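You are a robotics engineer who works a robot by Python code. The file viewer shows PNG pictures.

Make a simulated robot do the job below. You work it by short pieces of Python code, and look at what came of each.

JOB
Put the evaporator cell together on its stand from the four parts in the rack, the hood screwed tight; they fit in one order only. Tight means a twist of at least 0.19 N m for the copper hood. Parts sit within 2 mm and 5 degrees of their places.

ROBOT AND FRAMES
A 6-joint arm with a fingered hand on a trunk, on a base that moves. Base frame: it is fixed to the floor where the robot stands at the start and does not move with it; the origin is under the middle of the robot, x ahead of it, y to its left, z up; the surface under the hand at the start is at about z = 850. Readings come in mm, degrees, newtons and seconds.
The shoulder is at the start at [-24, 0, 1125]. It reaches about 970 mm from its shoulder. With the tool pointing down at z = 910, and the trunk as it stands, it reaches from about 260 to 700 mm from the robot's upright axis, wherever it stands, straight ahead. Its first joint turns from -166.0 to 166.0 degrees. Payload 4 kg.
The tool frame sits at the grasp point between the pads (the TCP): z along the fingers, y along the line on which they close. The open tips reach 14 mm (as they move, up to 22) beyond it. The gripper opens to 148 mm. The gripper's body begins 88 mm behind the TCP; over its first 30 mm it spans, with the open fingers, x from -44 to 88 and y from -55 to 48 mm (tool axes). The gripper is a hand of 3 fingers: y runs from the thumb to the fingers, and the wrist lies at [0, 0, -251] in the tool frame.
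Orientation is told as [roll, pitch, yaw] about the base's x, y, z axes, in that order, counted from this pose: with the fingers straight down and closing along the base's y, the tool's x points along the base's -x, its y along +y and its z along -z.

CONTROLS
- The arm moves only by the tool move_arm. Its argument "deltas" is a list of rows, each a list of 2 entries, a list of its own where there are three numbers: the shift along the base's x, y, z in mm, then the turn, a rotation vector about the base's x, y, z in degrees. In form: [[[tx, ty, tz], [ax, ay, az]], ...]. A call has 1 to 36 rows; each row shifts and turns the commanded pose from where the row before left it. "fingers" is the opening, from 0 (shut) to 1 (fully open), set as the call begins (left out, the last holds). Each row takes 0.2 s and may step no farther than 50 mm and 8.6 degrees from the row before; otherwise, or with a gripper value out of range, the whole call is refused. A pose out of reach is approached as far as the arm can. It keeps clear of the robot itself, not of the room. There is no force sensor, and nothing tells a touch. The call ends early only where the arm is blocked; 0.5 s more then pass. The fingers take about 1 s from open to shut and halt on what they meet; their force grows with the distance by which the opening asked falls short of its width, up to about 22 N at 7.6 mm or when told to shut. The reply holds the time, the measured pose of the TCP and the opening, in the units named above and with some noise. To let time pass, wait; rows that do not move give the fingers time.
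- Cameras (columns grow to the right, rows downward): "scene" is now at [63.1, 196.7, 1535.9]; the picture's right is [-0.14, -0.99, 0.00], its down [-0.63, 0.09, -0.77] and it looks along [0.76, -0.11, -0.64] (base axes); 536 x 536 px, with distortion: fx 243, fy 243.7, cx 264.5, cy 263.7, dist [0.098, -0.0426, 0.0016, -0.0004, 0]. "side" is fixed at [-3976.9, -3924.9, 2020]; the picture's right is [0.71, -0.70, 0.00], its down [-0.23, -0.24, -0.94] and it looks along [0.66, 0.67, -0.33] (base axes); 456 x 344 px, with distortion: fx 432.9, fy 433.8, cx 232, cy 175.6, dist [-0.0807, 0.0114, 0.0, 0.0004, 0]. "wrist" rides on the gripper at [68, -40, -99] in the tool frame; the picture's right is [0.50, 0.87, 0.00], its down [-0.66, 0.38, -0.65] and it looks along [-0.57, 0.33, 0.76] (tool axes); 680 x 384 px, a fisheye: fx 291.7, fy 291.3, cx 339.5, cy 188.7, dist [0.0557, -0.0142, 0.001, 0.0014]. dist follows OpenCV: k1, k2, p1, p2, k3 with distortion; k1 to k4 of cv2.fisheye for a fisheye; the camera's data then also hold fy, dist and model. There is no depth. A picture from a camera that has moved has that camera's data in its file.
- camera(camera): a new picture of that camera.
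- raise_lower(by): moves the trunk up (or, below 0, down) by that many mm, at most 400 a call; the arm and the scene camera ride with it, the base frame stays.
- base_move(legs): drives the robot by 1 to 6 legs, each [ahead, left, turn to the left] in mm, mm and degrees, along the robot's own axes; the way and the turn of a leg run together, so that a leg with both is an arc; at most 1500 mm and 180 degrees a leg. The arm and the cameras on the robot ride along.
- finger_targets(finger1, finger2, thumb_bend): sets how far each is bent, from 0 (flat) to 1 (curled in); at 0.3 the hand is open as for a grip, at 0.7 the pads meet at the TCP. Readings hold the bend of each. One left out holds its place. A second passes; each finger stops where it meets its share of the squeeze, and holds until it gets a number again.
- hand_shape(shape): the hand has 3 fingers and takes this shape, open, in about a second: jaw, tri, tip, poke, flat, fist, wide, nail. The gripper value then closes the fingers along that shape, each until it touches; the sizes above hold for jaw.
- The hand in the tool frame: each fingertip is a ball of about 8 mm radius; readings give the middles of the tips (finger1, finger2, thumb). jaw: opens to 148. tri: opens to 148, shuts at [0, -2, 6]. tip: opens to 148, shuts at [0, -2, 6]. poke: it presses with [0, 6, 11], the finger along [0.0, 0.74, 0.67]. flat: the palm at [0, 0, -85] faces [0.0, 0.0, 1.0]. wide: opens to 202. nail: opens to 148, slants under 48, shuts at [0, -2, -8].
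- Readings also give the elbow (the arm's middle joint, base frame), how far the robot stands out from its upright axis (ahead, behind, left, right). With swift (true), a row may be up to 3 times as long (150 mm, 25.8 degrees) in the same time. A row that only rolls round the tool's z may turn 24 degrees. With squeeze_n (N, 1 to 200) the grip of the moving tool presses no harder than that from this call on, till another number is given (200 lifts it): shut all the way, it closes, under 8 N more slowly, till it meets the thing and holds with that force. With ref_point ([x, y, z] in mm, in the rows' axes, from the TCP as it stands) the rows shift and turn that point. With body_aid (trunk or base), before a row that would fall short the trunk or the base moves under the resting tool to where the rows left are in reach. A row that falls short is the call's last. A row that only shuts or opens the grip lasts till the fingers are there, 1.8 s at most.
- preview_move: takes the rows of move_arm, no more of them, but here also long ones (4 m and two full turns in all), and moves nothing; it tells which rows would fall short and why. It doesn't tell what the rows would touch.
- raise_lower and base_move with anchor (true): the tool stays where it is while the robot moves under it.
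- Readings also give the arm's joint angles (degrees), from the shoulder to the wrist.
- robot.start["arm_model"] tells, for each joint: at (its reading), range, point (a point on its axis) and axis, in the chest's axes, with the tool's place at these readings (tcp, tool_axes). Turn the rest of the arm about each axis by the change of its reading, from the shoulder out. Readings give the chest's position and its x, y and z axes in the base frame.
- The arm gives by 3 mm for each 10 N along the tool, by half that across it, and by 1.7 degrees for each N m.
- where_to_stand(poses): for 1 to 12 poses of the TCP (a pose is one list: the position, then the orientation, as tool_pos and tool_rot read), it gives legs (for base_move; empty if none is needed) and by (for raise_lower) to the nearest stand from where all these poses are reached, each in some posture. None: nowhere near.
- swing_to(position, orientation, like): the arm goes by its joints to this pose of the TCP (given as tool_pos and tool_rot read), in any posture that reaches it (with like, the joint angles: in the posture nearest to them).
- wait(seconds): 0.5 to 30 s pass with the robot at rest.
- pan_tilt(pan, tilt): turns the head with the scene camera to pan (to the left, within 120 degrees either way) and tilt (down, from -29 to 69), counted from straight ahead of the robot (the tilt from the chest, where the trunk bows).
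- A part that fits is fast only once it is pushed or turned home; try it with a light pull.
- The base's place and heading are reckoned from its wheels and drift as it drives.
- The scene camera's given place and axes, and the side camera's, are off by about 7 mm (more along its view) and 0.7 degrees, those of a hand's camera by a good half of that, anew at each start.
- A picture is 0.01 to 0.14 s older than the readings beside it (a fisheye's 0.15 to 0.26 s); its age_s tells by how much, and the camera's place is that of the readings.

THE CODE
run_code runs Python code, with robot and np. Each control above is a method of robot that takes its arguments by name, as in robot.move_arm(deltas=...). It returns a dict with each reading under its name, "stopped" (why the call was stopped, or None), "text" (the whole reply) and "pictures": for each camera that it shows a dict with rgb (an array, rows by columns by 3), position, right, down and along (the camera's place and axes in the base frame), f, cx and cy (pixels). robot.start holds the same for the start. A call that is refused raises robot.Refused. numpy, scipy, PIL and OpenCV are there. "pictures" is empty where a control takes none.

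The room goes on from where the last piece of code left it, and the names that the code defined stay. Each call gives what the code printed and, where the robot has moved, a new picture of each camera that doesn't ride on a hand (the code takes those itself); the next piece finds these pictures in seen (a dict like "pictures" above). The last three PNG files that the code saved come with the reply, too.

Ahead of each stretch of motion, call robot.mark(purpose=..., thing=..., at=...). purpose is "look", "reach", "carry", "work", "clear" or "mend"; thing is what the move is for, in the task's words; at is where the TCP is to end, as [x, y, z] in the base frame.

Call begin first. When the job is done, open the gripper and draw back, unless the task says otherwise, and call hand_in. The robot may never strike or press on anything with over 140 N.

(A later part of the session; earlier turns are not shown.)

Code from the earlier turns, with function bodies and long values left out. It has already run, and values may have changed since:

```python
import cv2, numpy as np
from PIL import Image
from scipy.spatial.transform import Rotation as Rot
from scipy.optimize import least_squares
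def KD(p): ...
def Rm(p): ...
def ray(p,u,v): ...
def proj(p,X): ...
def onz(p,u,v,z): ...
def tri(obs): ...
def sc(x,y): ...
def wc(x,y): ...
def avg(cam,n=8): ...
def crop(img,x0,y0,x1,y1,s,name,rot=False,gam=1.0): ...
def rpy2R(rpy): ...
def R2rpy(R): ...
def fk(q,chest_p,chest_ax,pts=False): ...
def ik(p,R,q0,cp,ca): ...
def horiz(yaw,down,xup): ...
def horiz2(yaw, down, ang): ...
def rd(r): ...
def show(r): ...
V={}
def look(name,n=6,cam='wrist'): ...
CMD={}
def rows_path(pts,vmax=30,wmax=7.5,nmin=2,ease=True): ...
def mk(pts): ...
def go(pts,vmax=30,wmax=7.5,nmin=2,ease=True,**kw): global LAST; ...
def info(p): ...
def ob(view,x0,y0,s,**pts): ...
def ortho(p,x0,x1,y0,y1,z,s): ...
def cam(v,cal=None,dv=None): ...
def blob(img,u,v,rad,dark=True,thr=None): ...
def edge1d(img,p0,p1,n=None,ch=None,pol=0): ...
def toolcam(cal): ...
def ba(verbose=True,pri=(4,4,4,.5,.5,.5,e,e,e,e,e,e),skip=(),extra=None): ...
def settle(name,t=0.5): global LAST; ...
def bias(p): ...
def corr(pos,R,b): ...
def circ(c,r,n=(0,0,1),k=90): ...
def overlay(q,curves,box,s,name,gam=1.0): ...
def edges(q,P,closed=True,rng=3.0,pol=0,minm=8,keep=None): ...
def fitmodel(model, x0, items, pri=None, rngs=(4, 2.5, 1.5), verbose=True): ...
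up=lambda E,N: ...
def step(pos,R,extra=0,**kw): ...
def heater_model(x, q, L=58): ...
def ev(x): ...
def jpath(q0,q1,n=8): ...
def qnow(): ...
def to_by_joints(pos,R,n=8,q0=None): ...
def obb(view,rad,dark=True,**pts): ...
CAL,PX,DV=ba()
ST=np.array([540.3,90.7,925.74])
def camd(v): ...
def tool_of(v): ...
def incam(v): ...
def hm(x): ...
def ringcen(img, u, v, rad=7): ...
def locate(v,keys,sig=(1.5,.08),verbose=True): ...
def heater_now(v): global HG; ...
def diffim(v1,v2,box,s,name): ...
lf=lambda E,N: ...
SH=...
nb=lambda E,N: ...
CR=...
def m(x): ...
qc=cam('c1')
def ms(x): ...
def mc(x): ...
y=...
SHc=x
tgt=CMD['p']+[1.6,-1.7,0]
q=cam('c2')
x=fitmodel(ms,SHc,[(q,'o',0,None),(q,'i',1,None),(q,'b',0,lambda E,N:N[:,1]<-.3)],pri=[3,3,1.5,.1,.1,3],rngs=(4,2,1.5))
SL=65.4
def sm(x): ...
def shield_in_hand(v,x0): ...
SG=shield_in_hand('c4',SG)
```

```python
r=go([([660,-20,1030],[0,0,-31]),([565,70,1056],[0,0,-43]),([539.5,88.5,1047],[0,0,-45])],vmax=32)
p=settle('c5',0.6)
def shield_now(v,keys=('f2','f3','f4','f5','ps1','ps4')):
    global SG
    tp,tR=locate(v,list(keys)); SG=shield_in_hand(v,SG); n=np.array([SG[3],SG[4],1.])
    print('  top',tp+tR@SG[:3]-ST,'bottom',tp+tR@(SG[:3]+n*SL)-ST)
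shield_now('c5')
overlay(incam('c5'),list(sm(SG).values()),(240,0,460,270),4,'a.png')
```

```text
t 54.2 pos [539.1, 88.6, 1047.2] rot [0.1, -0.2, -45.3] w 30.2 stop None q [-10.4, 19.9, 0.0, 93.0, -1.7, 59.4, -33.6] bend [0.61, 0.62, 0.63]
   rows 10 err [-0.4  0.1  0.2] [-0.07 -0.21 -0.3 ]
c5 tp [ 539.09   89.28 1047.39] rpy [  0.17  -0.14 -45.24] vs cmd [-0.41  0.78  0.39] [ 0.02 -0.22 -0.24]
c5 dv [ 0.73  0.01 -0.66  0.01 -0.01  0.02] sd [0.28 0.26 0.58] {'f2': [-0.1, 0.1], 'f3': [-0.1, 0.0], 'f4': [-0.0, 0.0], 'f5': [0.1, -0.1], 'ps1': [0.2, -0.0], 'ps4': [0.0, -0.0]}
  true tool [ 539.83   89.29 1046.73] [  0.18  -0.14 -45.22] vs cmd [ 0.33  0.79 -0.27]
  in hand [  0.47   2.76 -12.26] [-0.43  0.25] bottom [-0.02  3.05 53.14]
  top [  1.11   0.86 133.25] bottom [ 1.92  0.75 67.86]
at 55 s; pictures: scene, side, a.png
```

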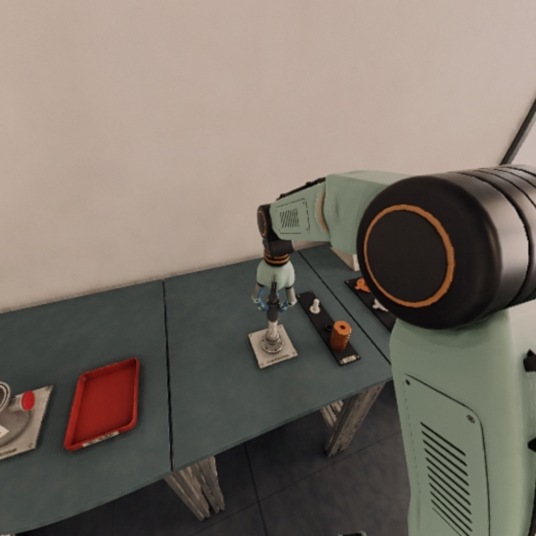

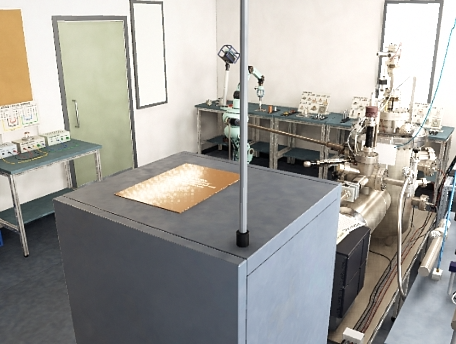

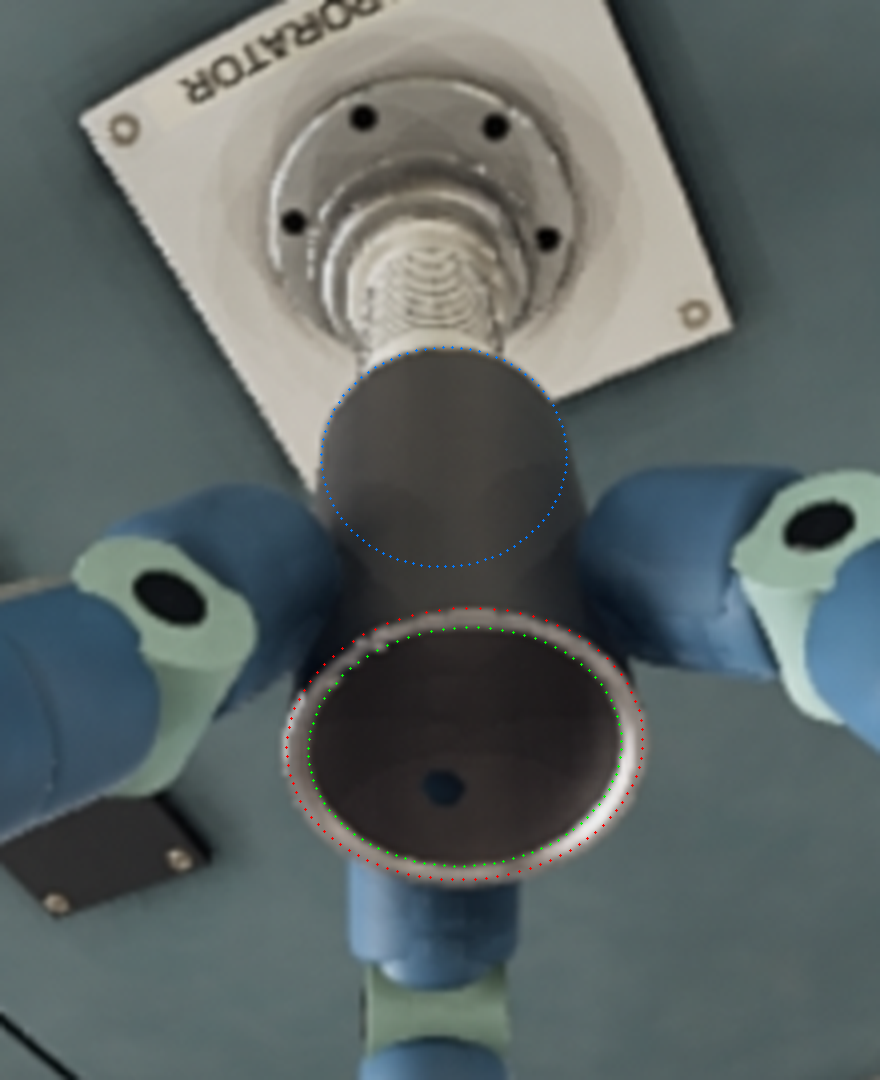

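```python
c=CMD['p'].copy()
r=go([([c[0]-1.1,c[1]-0.6,1040],CMD['R']),([c[0]-0.9,c[1]-0.5,984],CMD['R'])],vmax=8)
p=settle('c6',0.5); shield_now('c6')
overlay(incam('c6'),list(sm(SG).values()),(240,0,460,270),4,'a.png')
```

```text
t 57.0 pos [537.4, 88.0, 991.2] rot [0.4, -0.3, -45.2] w 31.6 stop None q [-10.1, 23.7, 0.0, 97.2, -1.8, 51.2, -33.7] bend [0.61, 0.62, 0.63]
   rows 10 err [-1.2  0.   7.2] [ 0.07 -0.5  -0.2 ]
c6 tp [537.49  88.12 990.37] rpy [  0.41  -0.41 -45.26] vs cmd [-1.11  0.12  6.37] [-0.   -0.57 -0.26]
c6 dv [ 1.06 -0.12 -0.23  0.02 -0.01  0.02] sd [0.21 0.19 0.46] {'f2': [-0.0, 0.1], 'f3': [-0.1, -0.0], 'f4': [0.1, -0.0], 'f5': [-0.3, 0.1], 'ps1': [0.2, -0.1], 'ps4': [0.2, -0.1]}
  true tool [538.55  88.   990.14] [  0.43  -0.4  -45.24] vs cmd [-0.05 -0.    6.14]
  in hand [  3.87   0.69 -14.17] [-2.25 -0.11] bottom [ 1.3   0.56 51.23]
  top [-4.13  0.53 78.55] bottom [-1.74 -1.36 13.17]
at 58 s; pictures: scene, side, a.png
```

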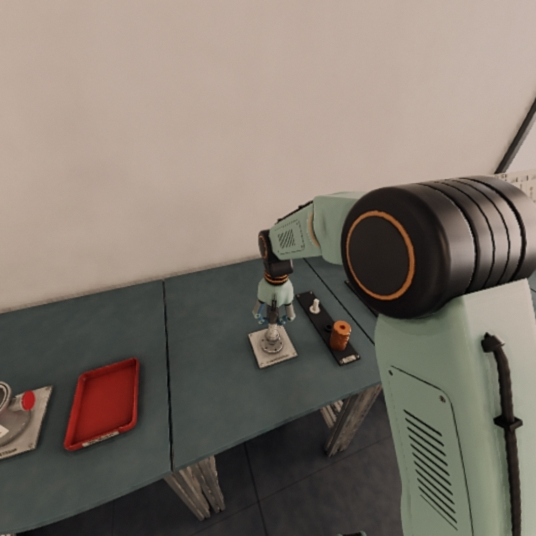

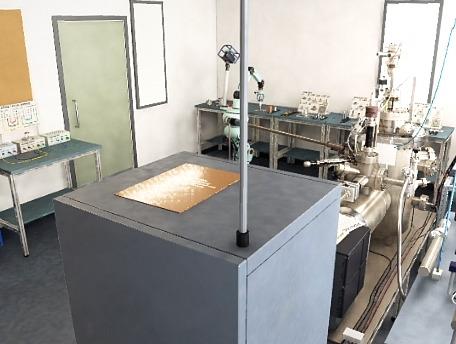

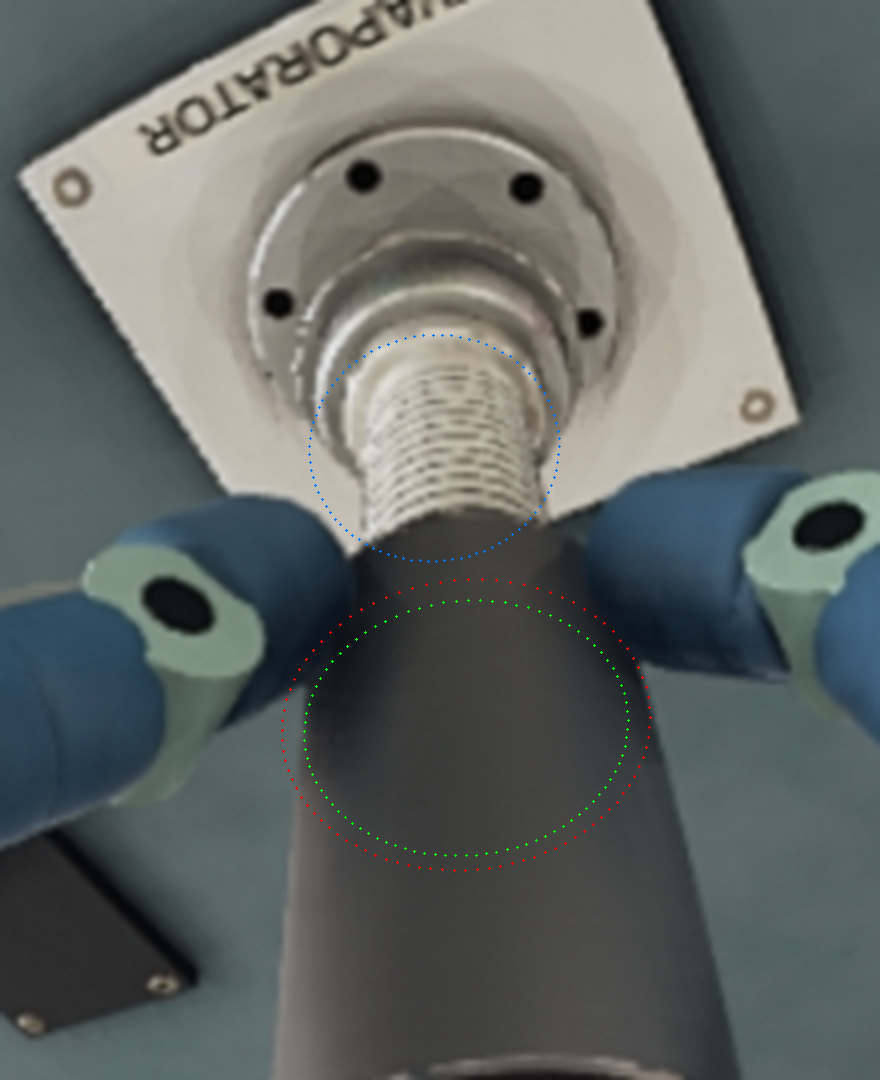

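```python
p=look('c6',n=12)
crop(p['rgb'],0,0,680,384,2,'a.png',gam=.8)
crop(p['rgb'],270,90,440,384,4,'b.png',gam=.6)
S=look('S4',n=16,cam='scene'); crop(S['rgb'],240,275,310,370,11,'c.png',gam=.7)
print(LAST['text'])
```

```text
time: 57.5
tool_pos: [537.3, 88.0, 990.8]
tool_rot: [0.4, -0.3, -45.2]
grip_width: 31.7
shape: jaw
bend: [0.61, 0.62, 0.63]
fingertips: [[21.0, 13.2, 4.2], [-20.1, 12.5, 4.6], [0.2, -19.4, 4.7]]
joint angles: [-10.1, 23.7, 0.0, 97.2, -1.8, 51.2, -33.7]
elbow: [244.4, 33.9, 1427.3]
trunk travel left (down, up): [-275.0, 42.0]
robot x, y, heading: [49.2, -2.7, -0.0]
stands out: [556.0, 278.0, 346.0, 260.0]
chest position: [-7.7, -1.3, 1130.5]
chest axes: [[0.9913, -0.0005, -0.1316], [0.0005, 1.0, 0.0003], [0.1316, -0.0003, 0.9913]]
head pan, tilt: [-8.3, 39.4]
at 58 s; pictures: a.png, b.png, c.png
```

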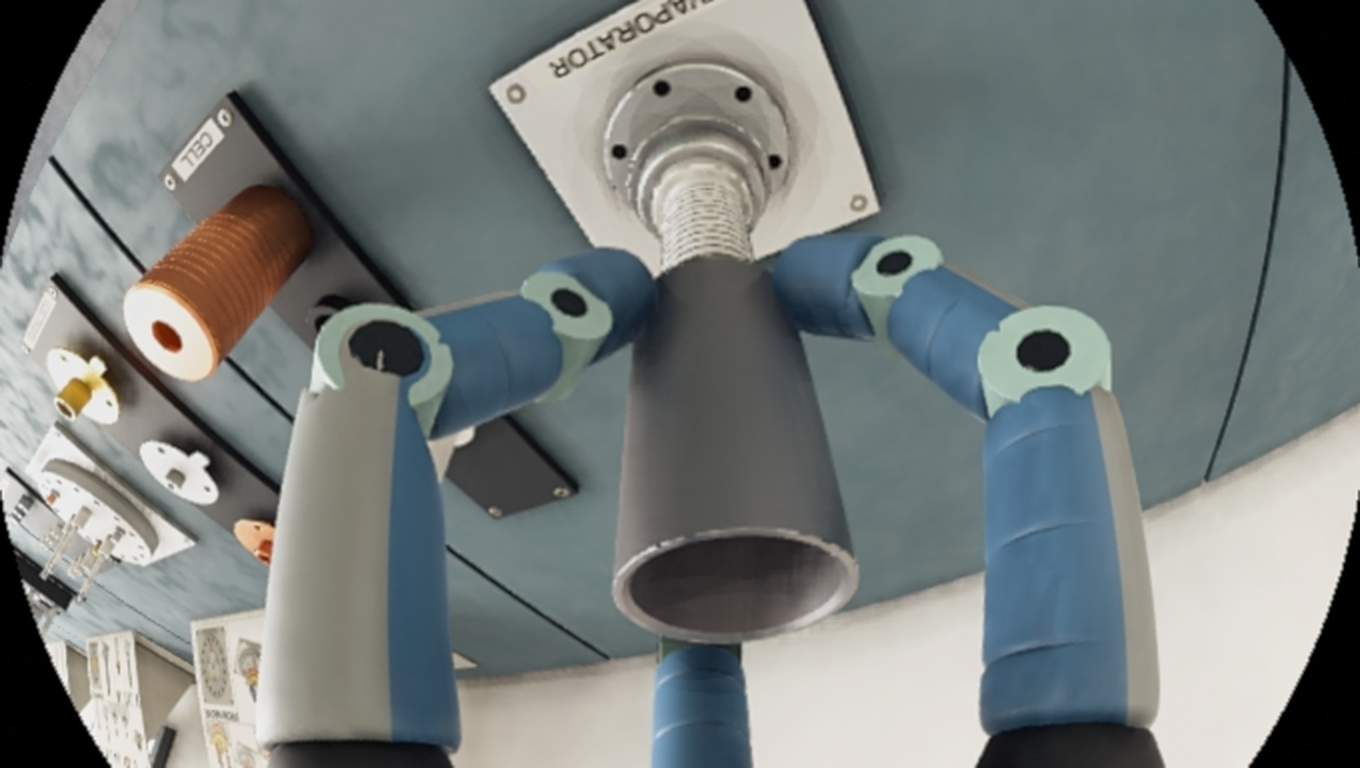

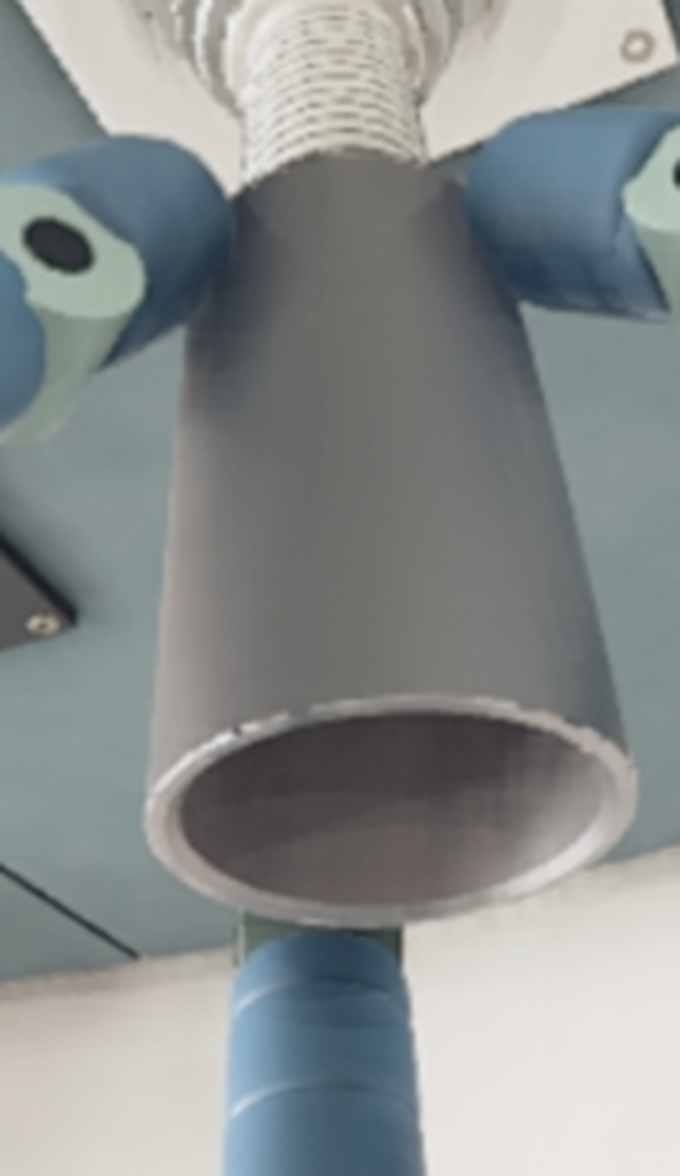

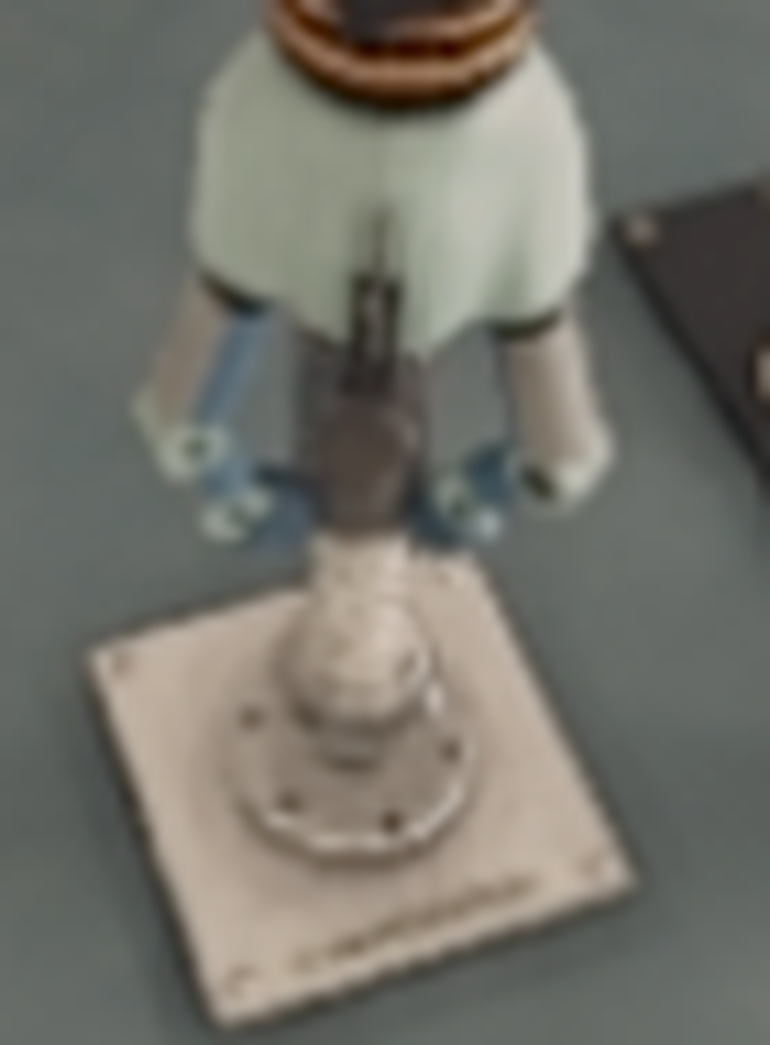

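```python
q=incam('c6')
def smb(x):
    d=sm(x); n=np.array([x[3],x[4],1.]);n/=np.linalg.norm(n)
    c0=x[:3]; v=np.cross(n,q['position']-c0); D=np.linalg.norm(v); v/=D; w=np.cross(v,n); a=np.arccos(17.77/D)
    t=np.linspace(5,42,25)[:,None]
    d['l']=c0+t*n+17.77*(np.cos(a)*w+np.sin(a)*v); d['r']=c0+t*n+17.77*(np.cos(a)*w-np.sin(a)*v); return d
x=fitmodel(smb,[1,4.5,-57,0,-0.02],[(q,'o',0,None),(q,'i',1,None),(q,'b',0,lambda E,N:N[:,1]<-0.7),(q,'l',0,None,False),(q,'r',0,None,False)],pri=[5,5,5,.2,.2],rngs=(8,5,3,1.5))
SG=x; tp,tR=tool_of('c6'); n=np.array([x[3],x[4],1.])
print(np.degrees(x[3:]),'top',tp+tR@x[:3]-ST,'bottom',tp+tR@(x[:3]+n*SL)-ST,'bottom in tool',x[:3]+n*SL)
overlay(q,list(smb(x).values()),(270,90,440,340),4,'a.png',gam=.7)
# earlier views into the shield
ims=[]
for v,box in(('a3',(530,0,620,80)),('c1',(300,95,390,175)),('c4',(305,145,405,230)),('c5',(305,145,405,230))):
    a=V[v]['rgb'][box[1]:box[3],box[0]:box[2]].astype(float); a=np.clip((a-25)*4,0,255).astype(np.uint8); ims.append(np.array(Image.fromarray(a).resize((540,480),Image.BICUBIC)))
Image.fromarray(np.vstack([np.hstack(ims[:2]),np.hstack(ims[2:])])).save('b.png')
```

```text
fit [  0.44   4.6  -58.56   0.01  -0.01] sd [0.16 0.13 0.13 0.   0.  ] [('o', 57, 0.72), ('i', 83, 0.35), ('b', 20, 0.75), ('l', 25, 0.19), ('r', 19, 0.38)]
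[ 0.82 -0.78] top [  0.61   0.83 122.99] bottom [-0.02  0.9  57.58] bottom in tool [1.38 3.71 6.84]
at 58 s; pictures: a.png, b.png
```

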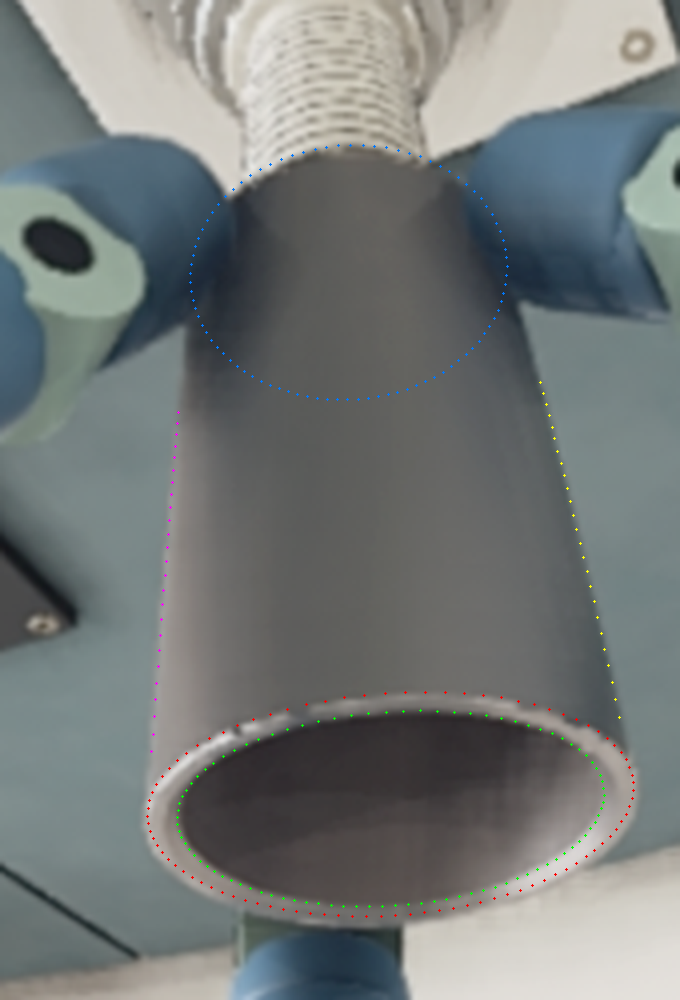

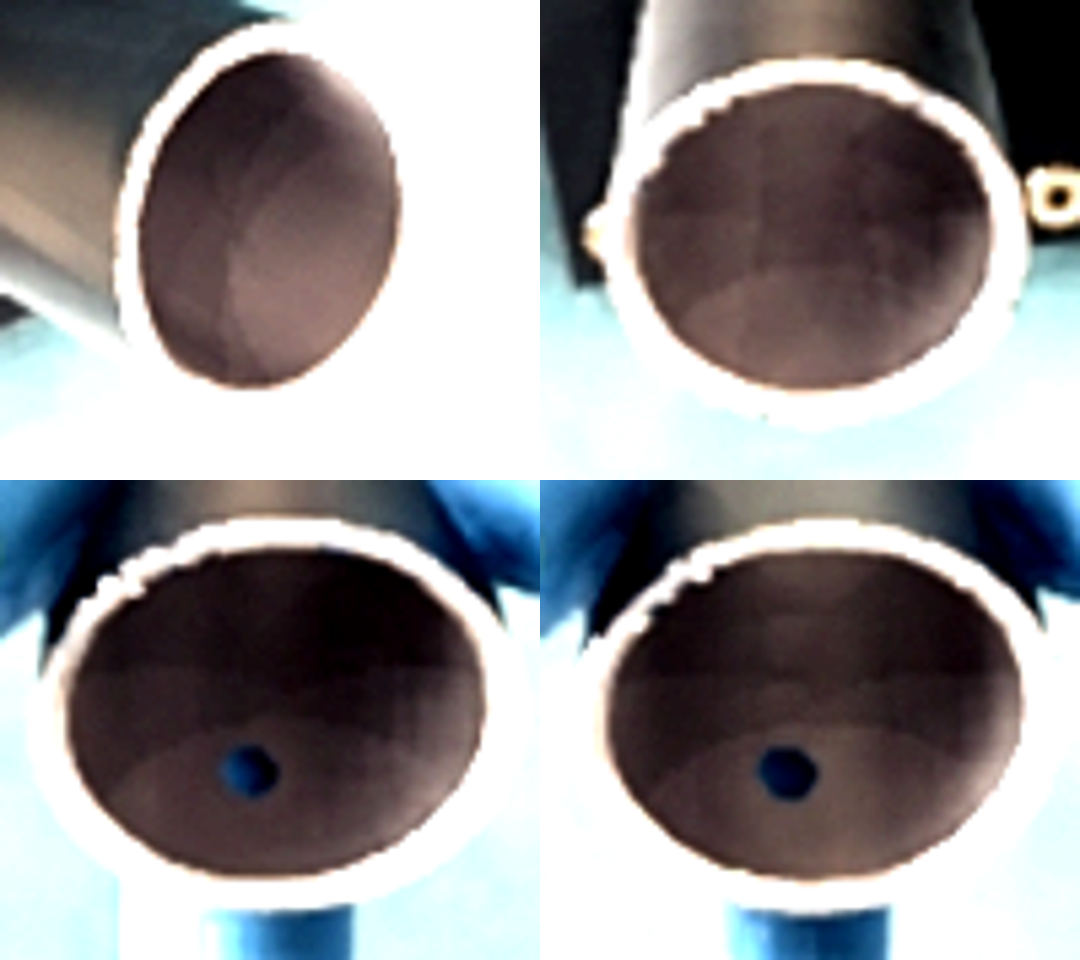

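```python
cp=np.array([-7.7,0.1,1129.9]); ca=robot.start['chest axes']
# camera height from the fingertip that shows inside the tubes
for v,uv,ax,ri in(('c4',(351.4,196.6),(0.6,2.5),15.62),('b2',(350.9,187.6),(0.7,1.5),9.36)):
    q=incam(v); d=ray(q,*uv); o=q['position']; f=lambda t:np.hypot(*(o+d*t)[:2]-ax)-ri
    t=least_squares(f,160).x[0]; print(v,o+d*t)
def piv(yaw,ang):  # tool down at this yaw, then tipped forward by ang
    return rpy2R([0,0,yaw])@Rot.from_euler('y',-ang,degrees=True).as_matrix()
print(piv(0,90).round(1))
AX=np.array([540.3,91.6,0])
for ph in(-40,-25,-10,15,40):
    q=np.array(LAST['joint angles'],float); Q=[]
    for t in np.linspace(0,1,19):
        R=piv(-45+(ph+45)*t,90*t); p=AX+[0,0,990+21*t]-R@np.array([0,3-15*t,5.5*t])
        q,er=ik(p,R,q,cp,ca); Q.append(q)
    Q=np.array(Q); print('yaw',ph,'pick',q.round(0),'min|j6|',np.abs(Q[:,5]).min().round(0),'max step',np.abs(np.diff(Q,axis=0)).max(0).round(0))
    R2=R@Rot.from_euler('z',180,degrees=True).as_matrix(); q0=q.copy(); q0[6]+=-180*np.sign(q[6])
    for z in(1035,955):
        q2,er=ik(AX+[0,0,z]-R2@np.array([0,-12,5.5]),R2,q0,cp,ca); P=fk(q2,cp,ca,True)[2]; print('     place',z,q2.round(0),'elbow',P[3].round(0),'wrist',P[5].round(0))
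```

```text
c4 [-13.28   9.67  -0.22]
b2 [-7.6   5.82 -1.72]
[[-0.  0.  1.]
 [ 0.  1.  0.]
 [-1.  0. -0.]]
yaw -40 pick [ -38.   44.    0.  118. -103.   92.   77.] min|j6| 41.0 max step [ 2.  3.  0.  3.  9.  5. 10.]
     place 1035 [ -37.   39.    0.  123. -104.   92. -103.] elbow [ 266.  160. 1364.] wrist [ 336.  247. 1035.]
     place 955 [ -36.   51.    0.  118. -104.   93.  -95.] elbow [ 301.  188. 1296.] wrist [336. 247. 955.]
yaw -25 pick [ -35.   41.    0.  129. -121.   92.   85.] min|j6| 38.0 max step [ 2.  3.  0.  3. 10.  6. 10.]
     place 1035 [ -33.   36.    0.  134. -122.   92.  -95.] elbow [ 267.  136. 1377.] wrist [ 303.  189. 1035.]
     place 955 [ -32.   50.    0.  129. -123.   96.  -88.] elbow [ 311.  165. 1302.] wrist [303. 189. 955.]
yaw -10 pick [ -28.   39.    0.  139. -142.   96.   90.] min|j6| 34.0 max step [ 2.  4.  0.  3. 12.  8. 11.]
     place 1035 [ -24.   34.    0.  142. -146.   95.  -91.] elbow [ 279.  100. 1382.] wrist [ 286.  124. 1035.]
     place 955 [ -24.   50.    0.  137. -146.  103.  -85.] elbow [ 332.  124. 1300.] wrist [286. 124. 955.]
yaw 15 pick [  -7.   39.    0.  144. -188.  100.   88.] min|j6| 27.0 max step [ 3.  4.  0.  4. 18.  9. 16.]
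     place 1035 [  -3.   34.    0.  145. -192.   96.  -92.] elbow [ 297.   12. 1383.] wrist [ 296.   14. 1035.]
     place 955 [  -3.   50.    0.  139. -193.  106.  -94.] elbow [ 357.   14. 1297.] wrist [296.  14. 955.]
yaw 40 pick [  11.   39.    0.  136. -231.   93.   89.] min|j6| 19.0 max step [ 4.  4.  0.  4. 28. 10. 24.]
     place 1035 [  14.   35.    0.  134. -234.   89.  -86.] elbow [ 296.  -58. 1377.] wrist [ 352.  -82. 1035.]
     place 955 [  13.   49.    0.  129. -233.   94.  -93.] elbow [ 347.  -70. 1302.] wrist [352. -82. 955.]
at 58 s; pictures: none, as the robot has not moved
```

```python
DZ=4.8
CAL=CAL.copy(); CAL[2]+=DZ
for k in PX: PX[k]=PX[k]-[0,0,DZ]
ST=ST-[0,0,DZ]; CR=CR.copy(); CR[2]-=DZ; CR[4]-=DZ
def finger_pts(rs):
    out=[]
    for a,r in zip((30,150,-90),rs):
        u=np.array([np.cos(np.radians(a)),np.sin(np.radians(a)),0])
        pip=np.interp(r,[8,17,34,45,60,82],[46,50,57,62,66,64]); dip=np.interp(r,[8,17,34,45,60,82],[25,33,46,53,63,75])
        K=[u*32+[0,0,-88],u*pip+[0,0,-47],u*dip+[0,0,-16],u*r+[0,0,6]]
        for i,rad in enumerate((12,12,10.5)):
            for t in np.linspace(0,1,6): out.append(np.r_[K[i]+(K[i+1]-K[i])*t,rad])
    for z,rad in((-125,48),(-150,42),(-190,40),(-251,55)): out.append([0,0,z,rad])
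    out+=[[70,-44,-105,24],[55,-32,-125,14]]
    return np.array(out,float)
def dcyl(P,c,r,z0,z1):
    dr=np.hypot(P[:,0]-c[0],P[:,1]-c[1])-r; dz=np.maximum(z0-P[:,2],P[:,2]-z1)
    return np.where((dr>0)&(dz>0),np.hypot(dr,dz),np.maximum(dr,dz))
def clear(p,R,rs,obs):
    F=finger_pts(rs); P=F[:,:3]@R.T+p; res={}
    for n,(c,r,z0,z1) in obs.items():
        d=dcyl(P,c,r,z0,z1)-F[:,3]; res[n]=(round(float(d.min()),1),int(d.argmin()))
    res['table']=(round(float((P[:,2]-F[:,3]).min()-850),1),int((P[:,2]-F[:,3]).argmin()))
    return res
OB=dict(shield=(AX,17.8,979,1044.5),heater=(ST,12.5,921,979),collar=(ST,22,895,914),flange=(ST,35,850,872),hood=(PX['hood'],25,858,944))
PH=-28
def pivot_pts(y0,y1,p0,p1,n=12):
    return [(p0+(p1-p0)*t,piv(y0+(y1-y0)*t,90*t)) for t in np.linspace(0,1,n+1)[1:]]
RP=piv(PH,90); pP=AX+[0,0,1007.7]-RP@np.array([0,-14,5.5]); print(pP)
p0=np.array([538.6,88,990.3])
pts=pivot_pts(-45,PH,p0,pP)
for p,R in pts[::2]+pts[-1:]: print(p.round(0),clear(p,R,(64,64,64),OB))
rows=rows_path([(CMD['p'],CMD['R']),(p0,CMD['R'])]+pts,30,7); print(len(rows),robot.preview_move(deltas=rows)['text'])
```

```text
[ 542.02  106.54 1007.7 ]
[539.  90. 992.] {'shield': (17.8, 20), 'heater': (39.2, 17), 'collar': (65.6, 17), 'flange': (99.5, 17), 'hood': (127.9, 53), 'table': (118.1, 17)}
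[539.  93. 995.] {'shield': (17.1, 21), 'heater': (37.5, 17), 'collar': (55.8, 17), 'flange': (88.7, 17), 'hood': (128.6, 53), 'table': (107.4, 17)}
[540.  96. 998.] {'shield': (15.6, 27), 'heater': (33.4, 17), 'collar': (46.2, 17), 'flange': (79.1, 17), 'hood': (129.8, 53), 'table': (98.5, 17)}
[ 541.   99. 1000.] {'shield': (14.9, 29), 'heater': (28.2, 17), 'collar': (38.1, 17), 'flange': (71.9, 17), 'hood': (131.8, 53), 'table': (92.3, 17)}
[ 541.  102. 1003.] {'shield': (17.5, 29), 'heater': (23.9, 17), 'collar': (33.1, 17), 'flange': (68.2, 17), 'hood': (134.4, 53), 'table': (89.3, 17)}
[ 542.  105. 1006.] {'shield': (21.1, 35), 'heater': (22.7, 17), 'collar': (33.0, 17), 'flange': (68.7, 17), 'hood': (137.5, 53), 'table': (76.6, 58)}
[ 542.  107. 1008.] {'shield': (21.7, 53), 'heater': (23.8, 17), 'collar': (35.1, 17), 'flange': (69.1, 11), 'hood': (139.3, 53), 'table': (63.7, 58)}
16 every row is in reach
fingertips at the last pose, as now bent (base frame): [[550.0, 115.0, 987.0], [550.0, 115.0, 1028.0], [535.0, 87.0, 1008.0]]
at 58 s; pictures: scene, side
```

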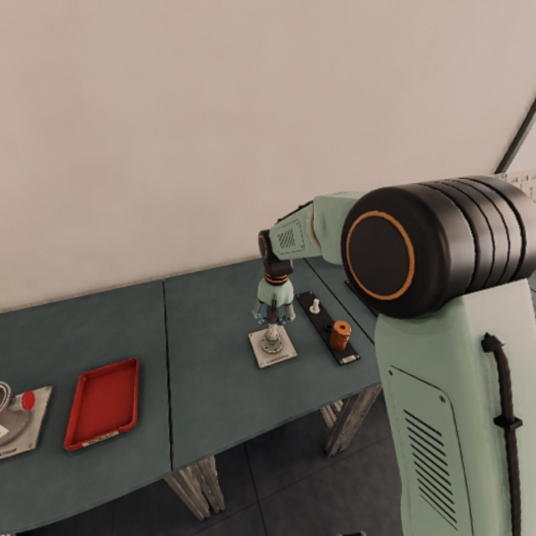

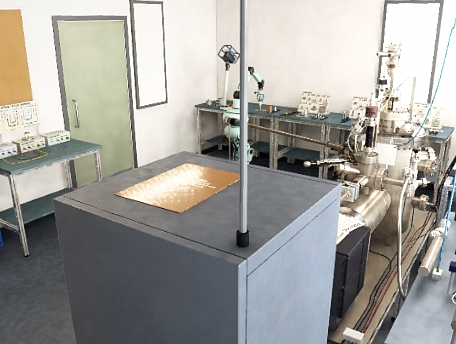

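```python
robot.mark(purpose='mend',thing='shield',at=pP.round().tolist())
r=go([([538.6,88,989.8],CMD['R'])],vmax=3,ease=False)
r=step(CMD['p'],CMD['R'],extra=2,fingers=0.76)
p=settle('c7',0.5)
locate('c7',['f2','f3','f4','f5','ps1','ps4'])
q=incam('c7')
x=fitmodel(smb,SG+[0,0,DZ,0,0],[(q,'o',0,None),(q,'i',1,None),(q,'b',0,lambda E,N:N[:,1]<-0.3),(q,'l',0,None,False),(q,'r',0,None,False)],pri=[5,5,5,.2,.2],rngs=(6,4,2,1.5))
tp,tR=tool_of('c7'); n=np.array([x[3],x[4],1.])
print(np.degrees(x[3:]),'top',tp+tR@x[:3]-ST,'bottom',tp+tR@(x[:3]+n*SL)-ST)
overlay(q,list(smb(x).values()),(240,20,470,340),3,'a.png',gam=.8)
```

```text
t 58.3 pos [537.6, 86.8, 992.3] rot [0.3, -0.3, -45.2] w 31.7 stop None q [-10.1, 23.5, 0.0, 97.2, -1.8, 51.5, -33.7] bend [0.61, 0.61, 0.63]
   rows 2 err [-1.  -1.2  2.5] [-0.   -0.42 -0.2 ]
t 60.3 pos [536.5, 87.6, 990.5] rot [0.0, 0.0, -45.2] w 109.8 stop None q [-10.1, 23.8, 0.0, 97.1, -1.8, 51.5, -33.7] bend [0.4, 0.4, 0.41]
[[55.3, 32.6, 5.5], [-56.2, 32.9, 7.0], [-0.1, -63.9, 5.8]]
c7 tp [538.39  87.75 989.01] rpy [  0.06  -0.22 -45.17] vs cmd [-0.21 -0.25 -0.79] [-0.11 -0.2  -0.17]
c7 dv [-0.38  0.2   0.38  0.04 -0.02 -0.03] sd [0.22 0.21 0.43] {'f2': [-0.0, 0.0], 'f3': [-0.1, -0.0], 'f4': [-0.0, -0.1], 'f5': [-0.2, 0.1], 'ps1': [0.2, -0.1], 'ps4': [0.2, 0.1]}
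  true tool [538.    87.95 989.39] [  0.11  -0.21 -45.2 ] vs cmd [-0.6  -0.05 -0.41]
fit [  0.21   4.7  -54.64   0.01  -0.01] sd [0.16 0.12 0.14 0.   0.  ] [('o', 59, 0.78), ('i', 87, 0.4), ('b', 29, 0.62), ('l', 25, 0.33), ('r', 23, 0.35)]
[ 0.58 -0.5 ] top [  0.68   0.78 123.1 ] bottom [ 0.06  0.76 57.69]
at 61 s; pictures: scene, side, a.png
```

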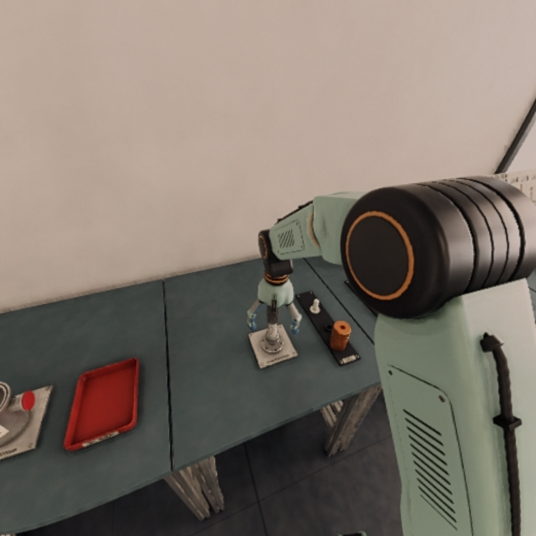

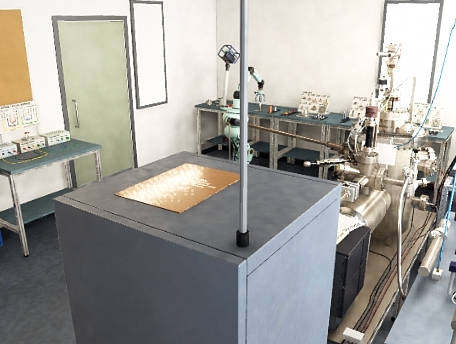

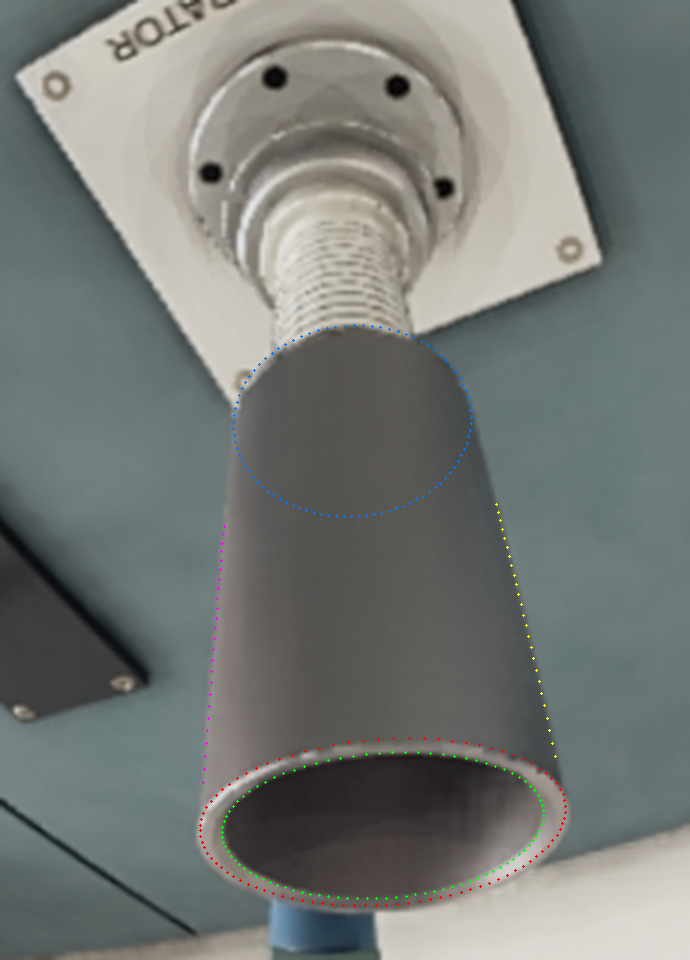

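```python
pts=pivot_pts(-45,PH,CMD['p'].copy(),pP+[0.5,0,0.5])
r=go(pts,vmax=30,wmax=6.5)
p=settle('c8',0.7)
crop(p['rgb'],0,0,680,384,2,'a.png',gam=.8)
S=look('S5',n=10,cam='scene'); crop(S['rgb'],190,280,340,450,6,'b.png',gam=.8)
```

```text
t 64.5 pos [540.7, 107.0, 1008.5] rot [154.6, -90.0, 177.4] w 109.8 stop None q [-35.9, 41.6, 0.0, 127.0, -116.7, 91.7, 83.4] bend [0.4, 0.4, 0.41]
   rows 16 err [-1.82  0.46  0.3 ] [-0. -0.  0.]
c8 tp [ 541.45  105.8  1007.64] rpy [-138.73  -89.84  110.71] vs cmd [-1.07 -0.74 -0.56] [-0.15 -0.06 -0.02]
at 65 s; pictures: scene, side, a.png, b.png
```

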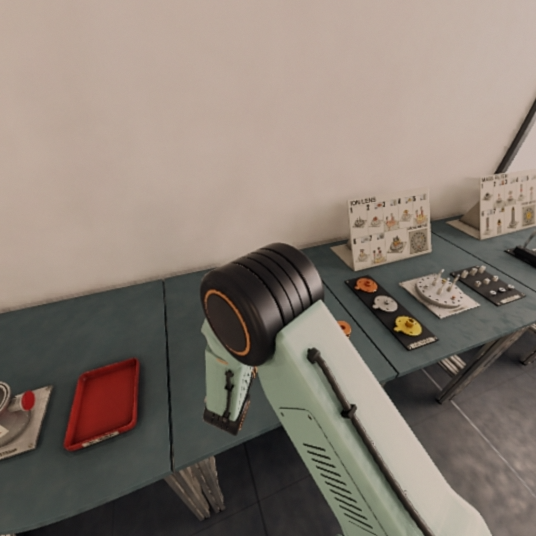

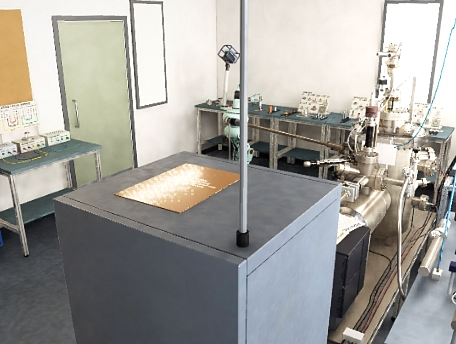

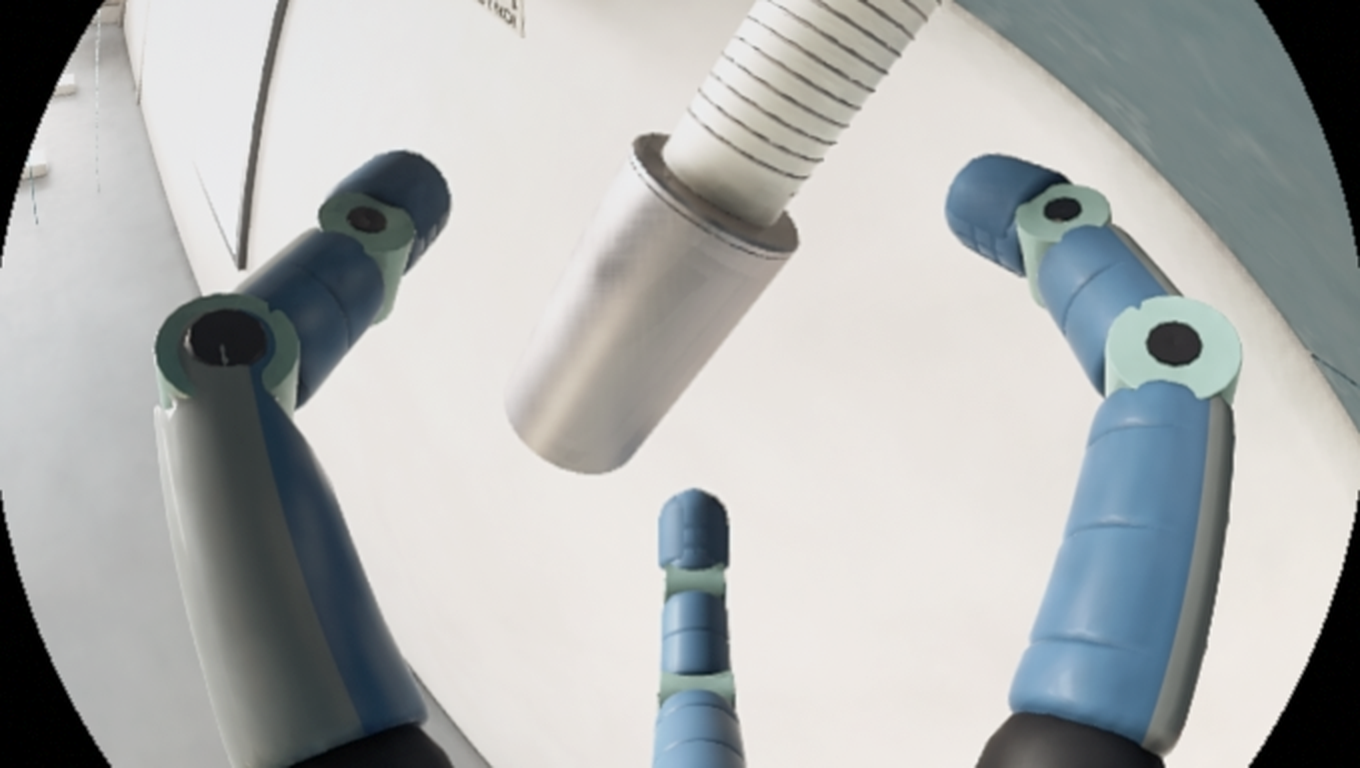

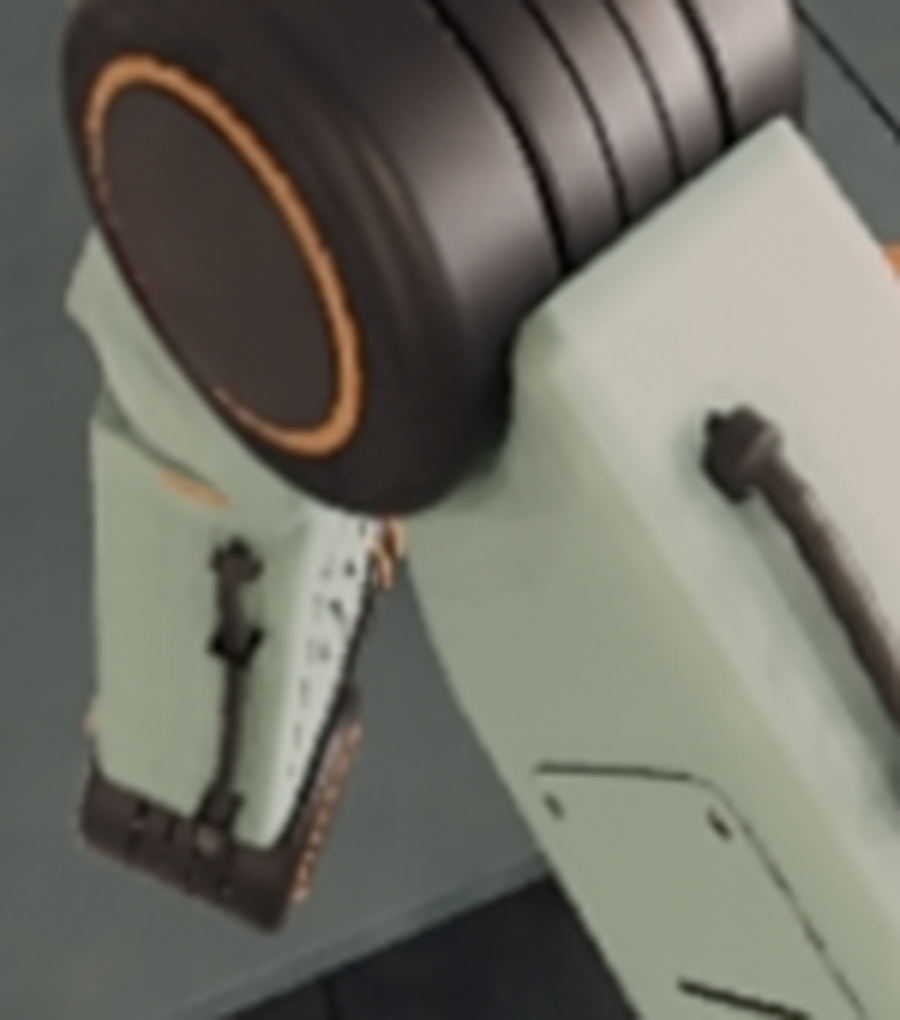

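```python
def sil(q,c,n,r,t0,t1,k=25):
    v=np.cross(n,q['position']-c); D=np.linalg.norm(v); v=v/D; w=np.cross(v,n); a=np.arccos(r/D); t=np.linspace(t0,t1,k)[:,None]
    return c+t*n+r*(np.cos(a)*w+np.sin(a)*v), c+t*n+r*(np.cos(a)*w-np.sin(a)*v)
def arc(q,c,n,r,near,half=80,k=30):
    v=np.cross(n,q['position']-c); v/=np.linalg.norm(v); w=np.cross(v,n)*(1 if near else -1); t=np.radians(np.linspace(-half,half,k))[:,None]
    return c+r*(np.cos(t)*w+np.sin(t)*v)
def unit(v): v=np.array(v,float); return v/np.linalg.norm(v)
q=incam('c8')
def shH(x,q=q):  # x: lid centre in tool, tilts; lid at +x end
    n=unit([-1,x[3],x[4]]); c=x[:3]; l,r=sil(q,c,n,17.77,4,60)
    return dict(l=l,r=r,open=arc(q,c+n*SL,n,17.77,True,65),lid=arc(q,c,n,17.77,True,70))
tp,tR=V['c8']['tp'],V['c8']['tR']; exp=tR.T@(ST+[0.3,0.8,58]-tp); print('expected',exp,tR.T@[0,0,1])
x=fitmodel(shH,[*exp,0,0],[(q,'l',0,None,False),(q,'r',0,None,False),(q,'open',0,None,False),(q,'lid',0,None,False)],pri=[5,5,5,.02,.02],rngs=(6,4,2,1.5))
print(np.degrees(x[3:]))
SHg=x
# the heater, which is fixed
def htH(x):
    n=tR.T@[0,0,-1.]; l,r=sil(q,np.array([exp[0],x[0],x[1]]),n,11.95,3,9,12); return dict(l=l,r=r)
e2=tR.T@(ST+[0,0,58]-tp); y=fitmodel(htH,e2[1:],[(q,'l',0,None,False),(q,'r',0,None,False)],rngs=(4,2,1.5)); print('heater expected',e2)
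overlay(q,list(shH(x).values())+list(htH(y).values()),(230,0,490,250),4,'a.png',gam=1.3)
```

```text
expected [ 28.73 -12.97   5.91] [-1. -0.  0.]
numpy/_core/fromnumeric.py:3860: RuntimeWarning: Mean of empty slice.
  return _methods._mean(a, axis=axis, dtype=dtype,
numpy/_core/_methods.py:144: RuntimeWarning: invalid value encountered in scalar divide
  ret = ret.dtype.type(ret / rcount)
fit [ 30.55 -14.14   5.45   0.    -0.01] sd [0.56 0.37 0.95 0.   0.01] [('l', 0, nan), ('r', 25, 0.01), ('open', 28, 0.12), ('lid', 30, 0.12)]
[ 0.12 -0.32]
fit [-14.98   4.21] sd [0.25 0.91] [('l', 12, 0.44), ('r', 7, 0.14)]
heater expected [ 28.73 -13.82   6.02]
at 65 s; pictures: a.png
```

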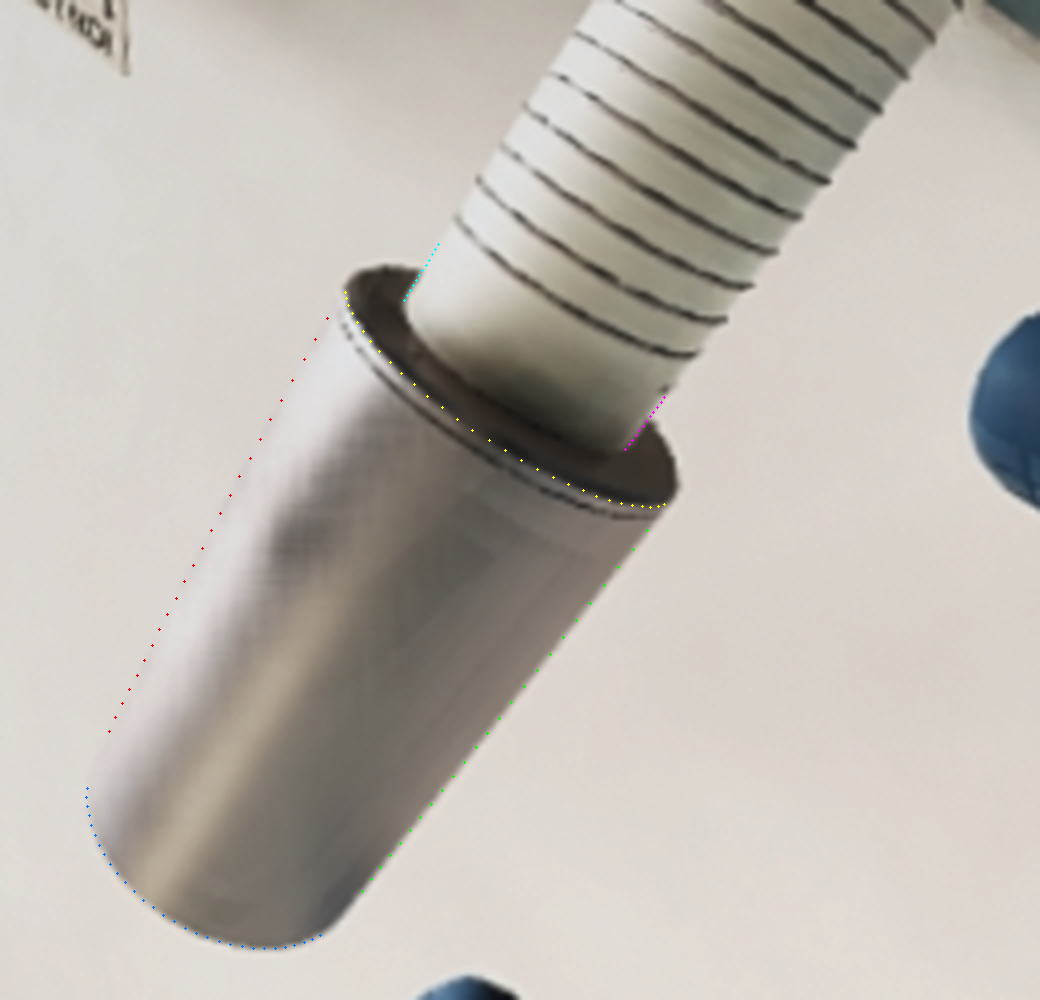

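```python
r=robot.finger_targets(finger1=0.597,finger2=0.597,thumb_bend=0.515); show(r); print(r['fingertips'])
p=settle('c9',0.5); print(LAST['fingertips'],LAST['bend'])
q=incam('c9')
x=fitmodel(lambda x:shH(x,q),SHg,[(q,'l',0,None,False),(q,'r',0,None,False),(q,'open',0,None,False),(q,'lid',0,None,False)],pri=[2,2,2,.02,.02],rngs=(2,1.5))
overlay(q,list(shH(x,q).values())+[np.array(LAST['fingertips'])],(180,0,520,300),3,'a.png',gam=1.1)
```

```text
t 66.4 pos [541.0, 105.9, 1009.9] rot [167.3, -89.9, 164.7] w 57.3 stop None q [-35.9, 41.6, 0.0, 127.0, -116.6, 91.7, 83.3] bend [0.52, 0.52, 0.52]
[[34.2, 19.6, 6.6], [-34.5, 20.3, 6.4], [-0.1, -43.3, 5.8]]
c9 tp [ 541.45  105.8  1007.63] rpy [-138.09  -89.84  110.07] vs cmd [-1.06 -0.74 -0.57] [-0.15 -0.05 -0.02]
[[26.6, 16.4, 5.2], [-27.1, 15.8, 5.9], [-0.1, -43.3, 5.8]] [0.57, 0.57, 0.52]
fit [ 30.63 -14.19   5.32   0.    -0.  ] sd [0.32 0.21 0.54 0.   0.01] [('l', 9, 0.14), ('r', 25, 0.01), ('open', 27, 0.11), ('lid', 30, 0.13)]
at 67 s; pictures: scene, side, a.png
```

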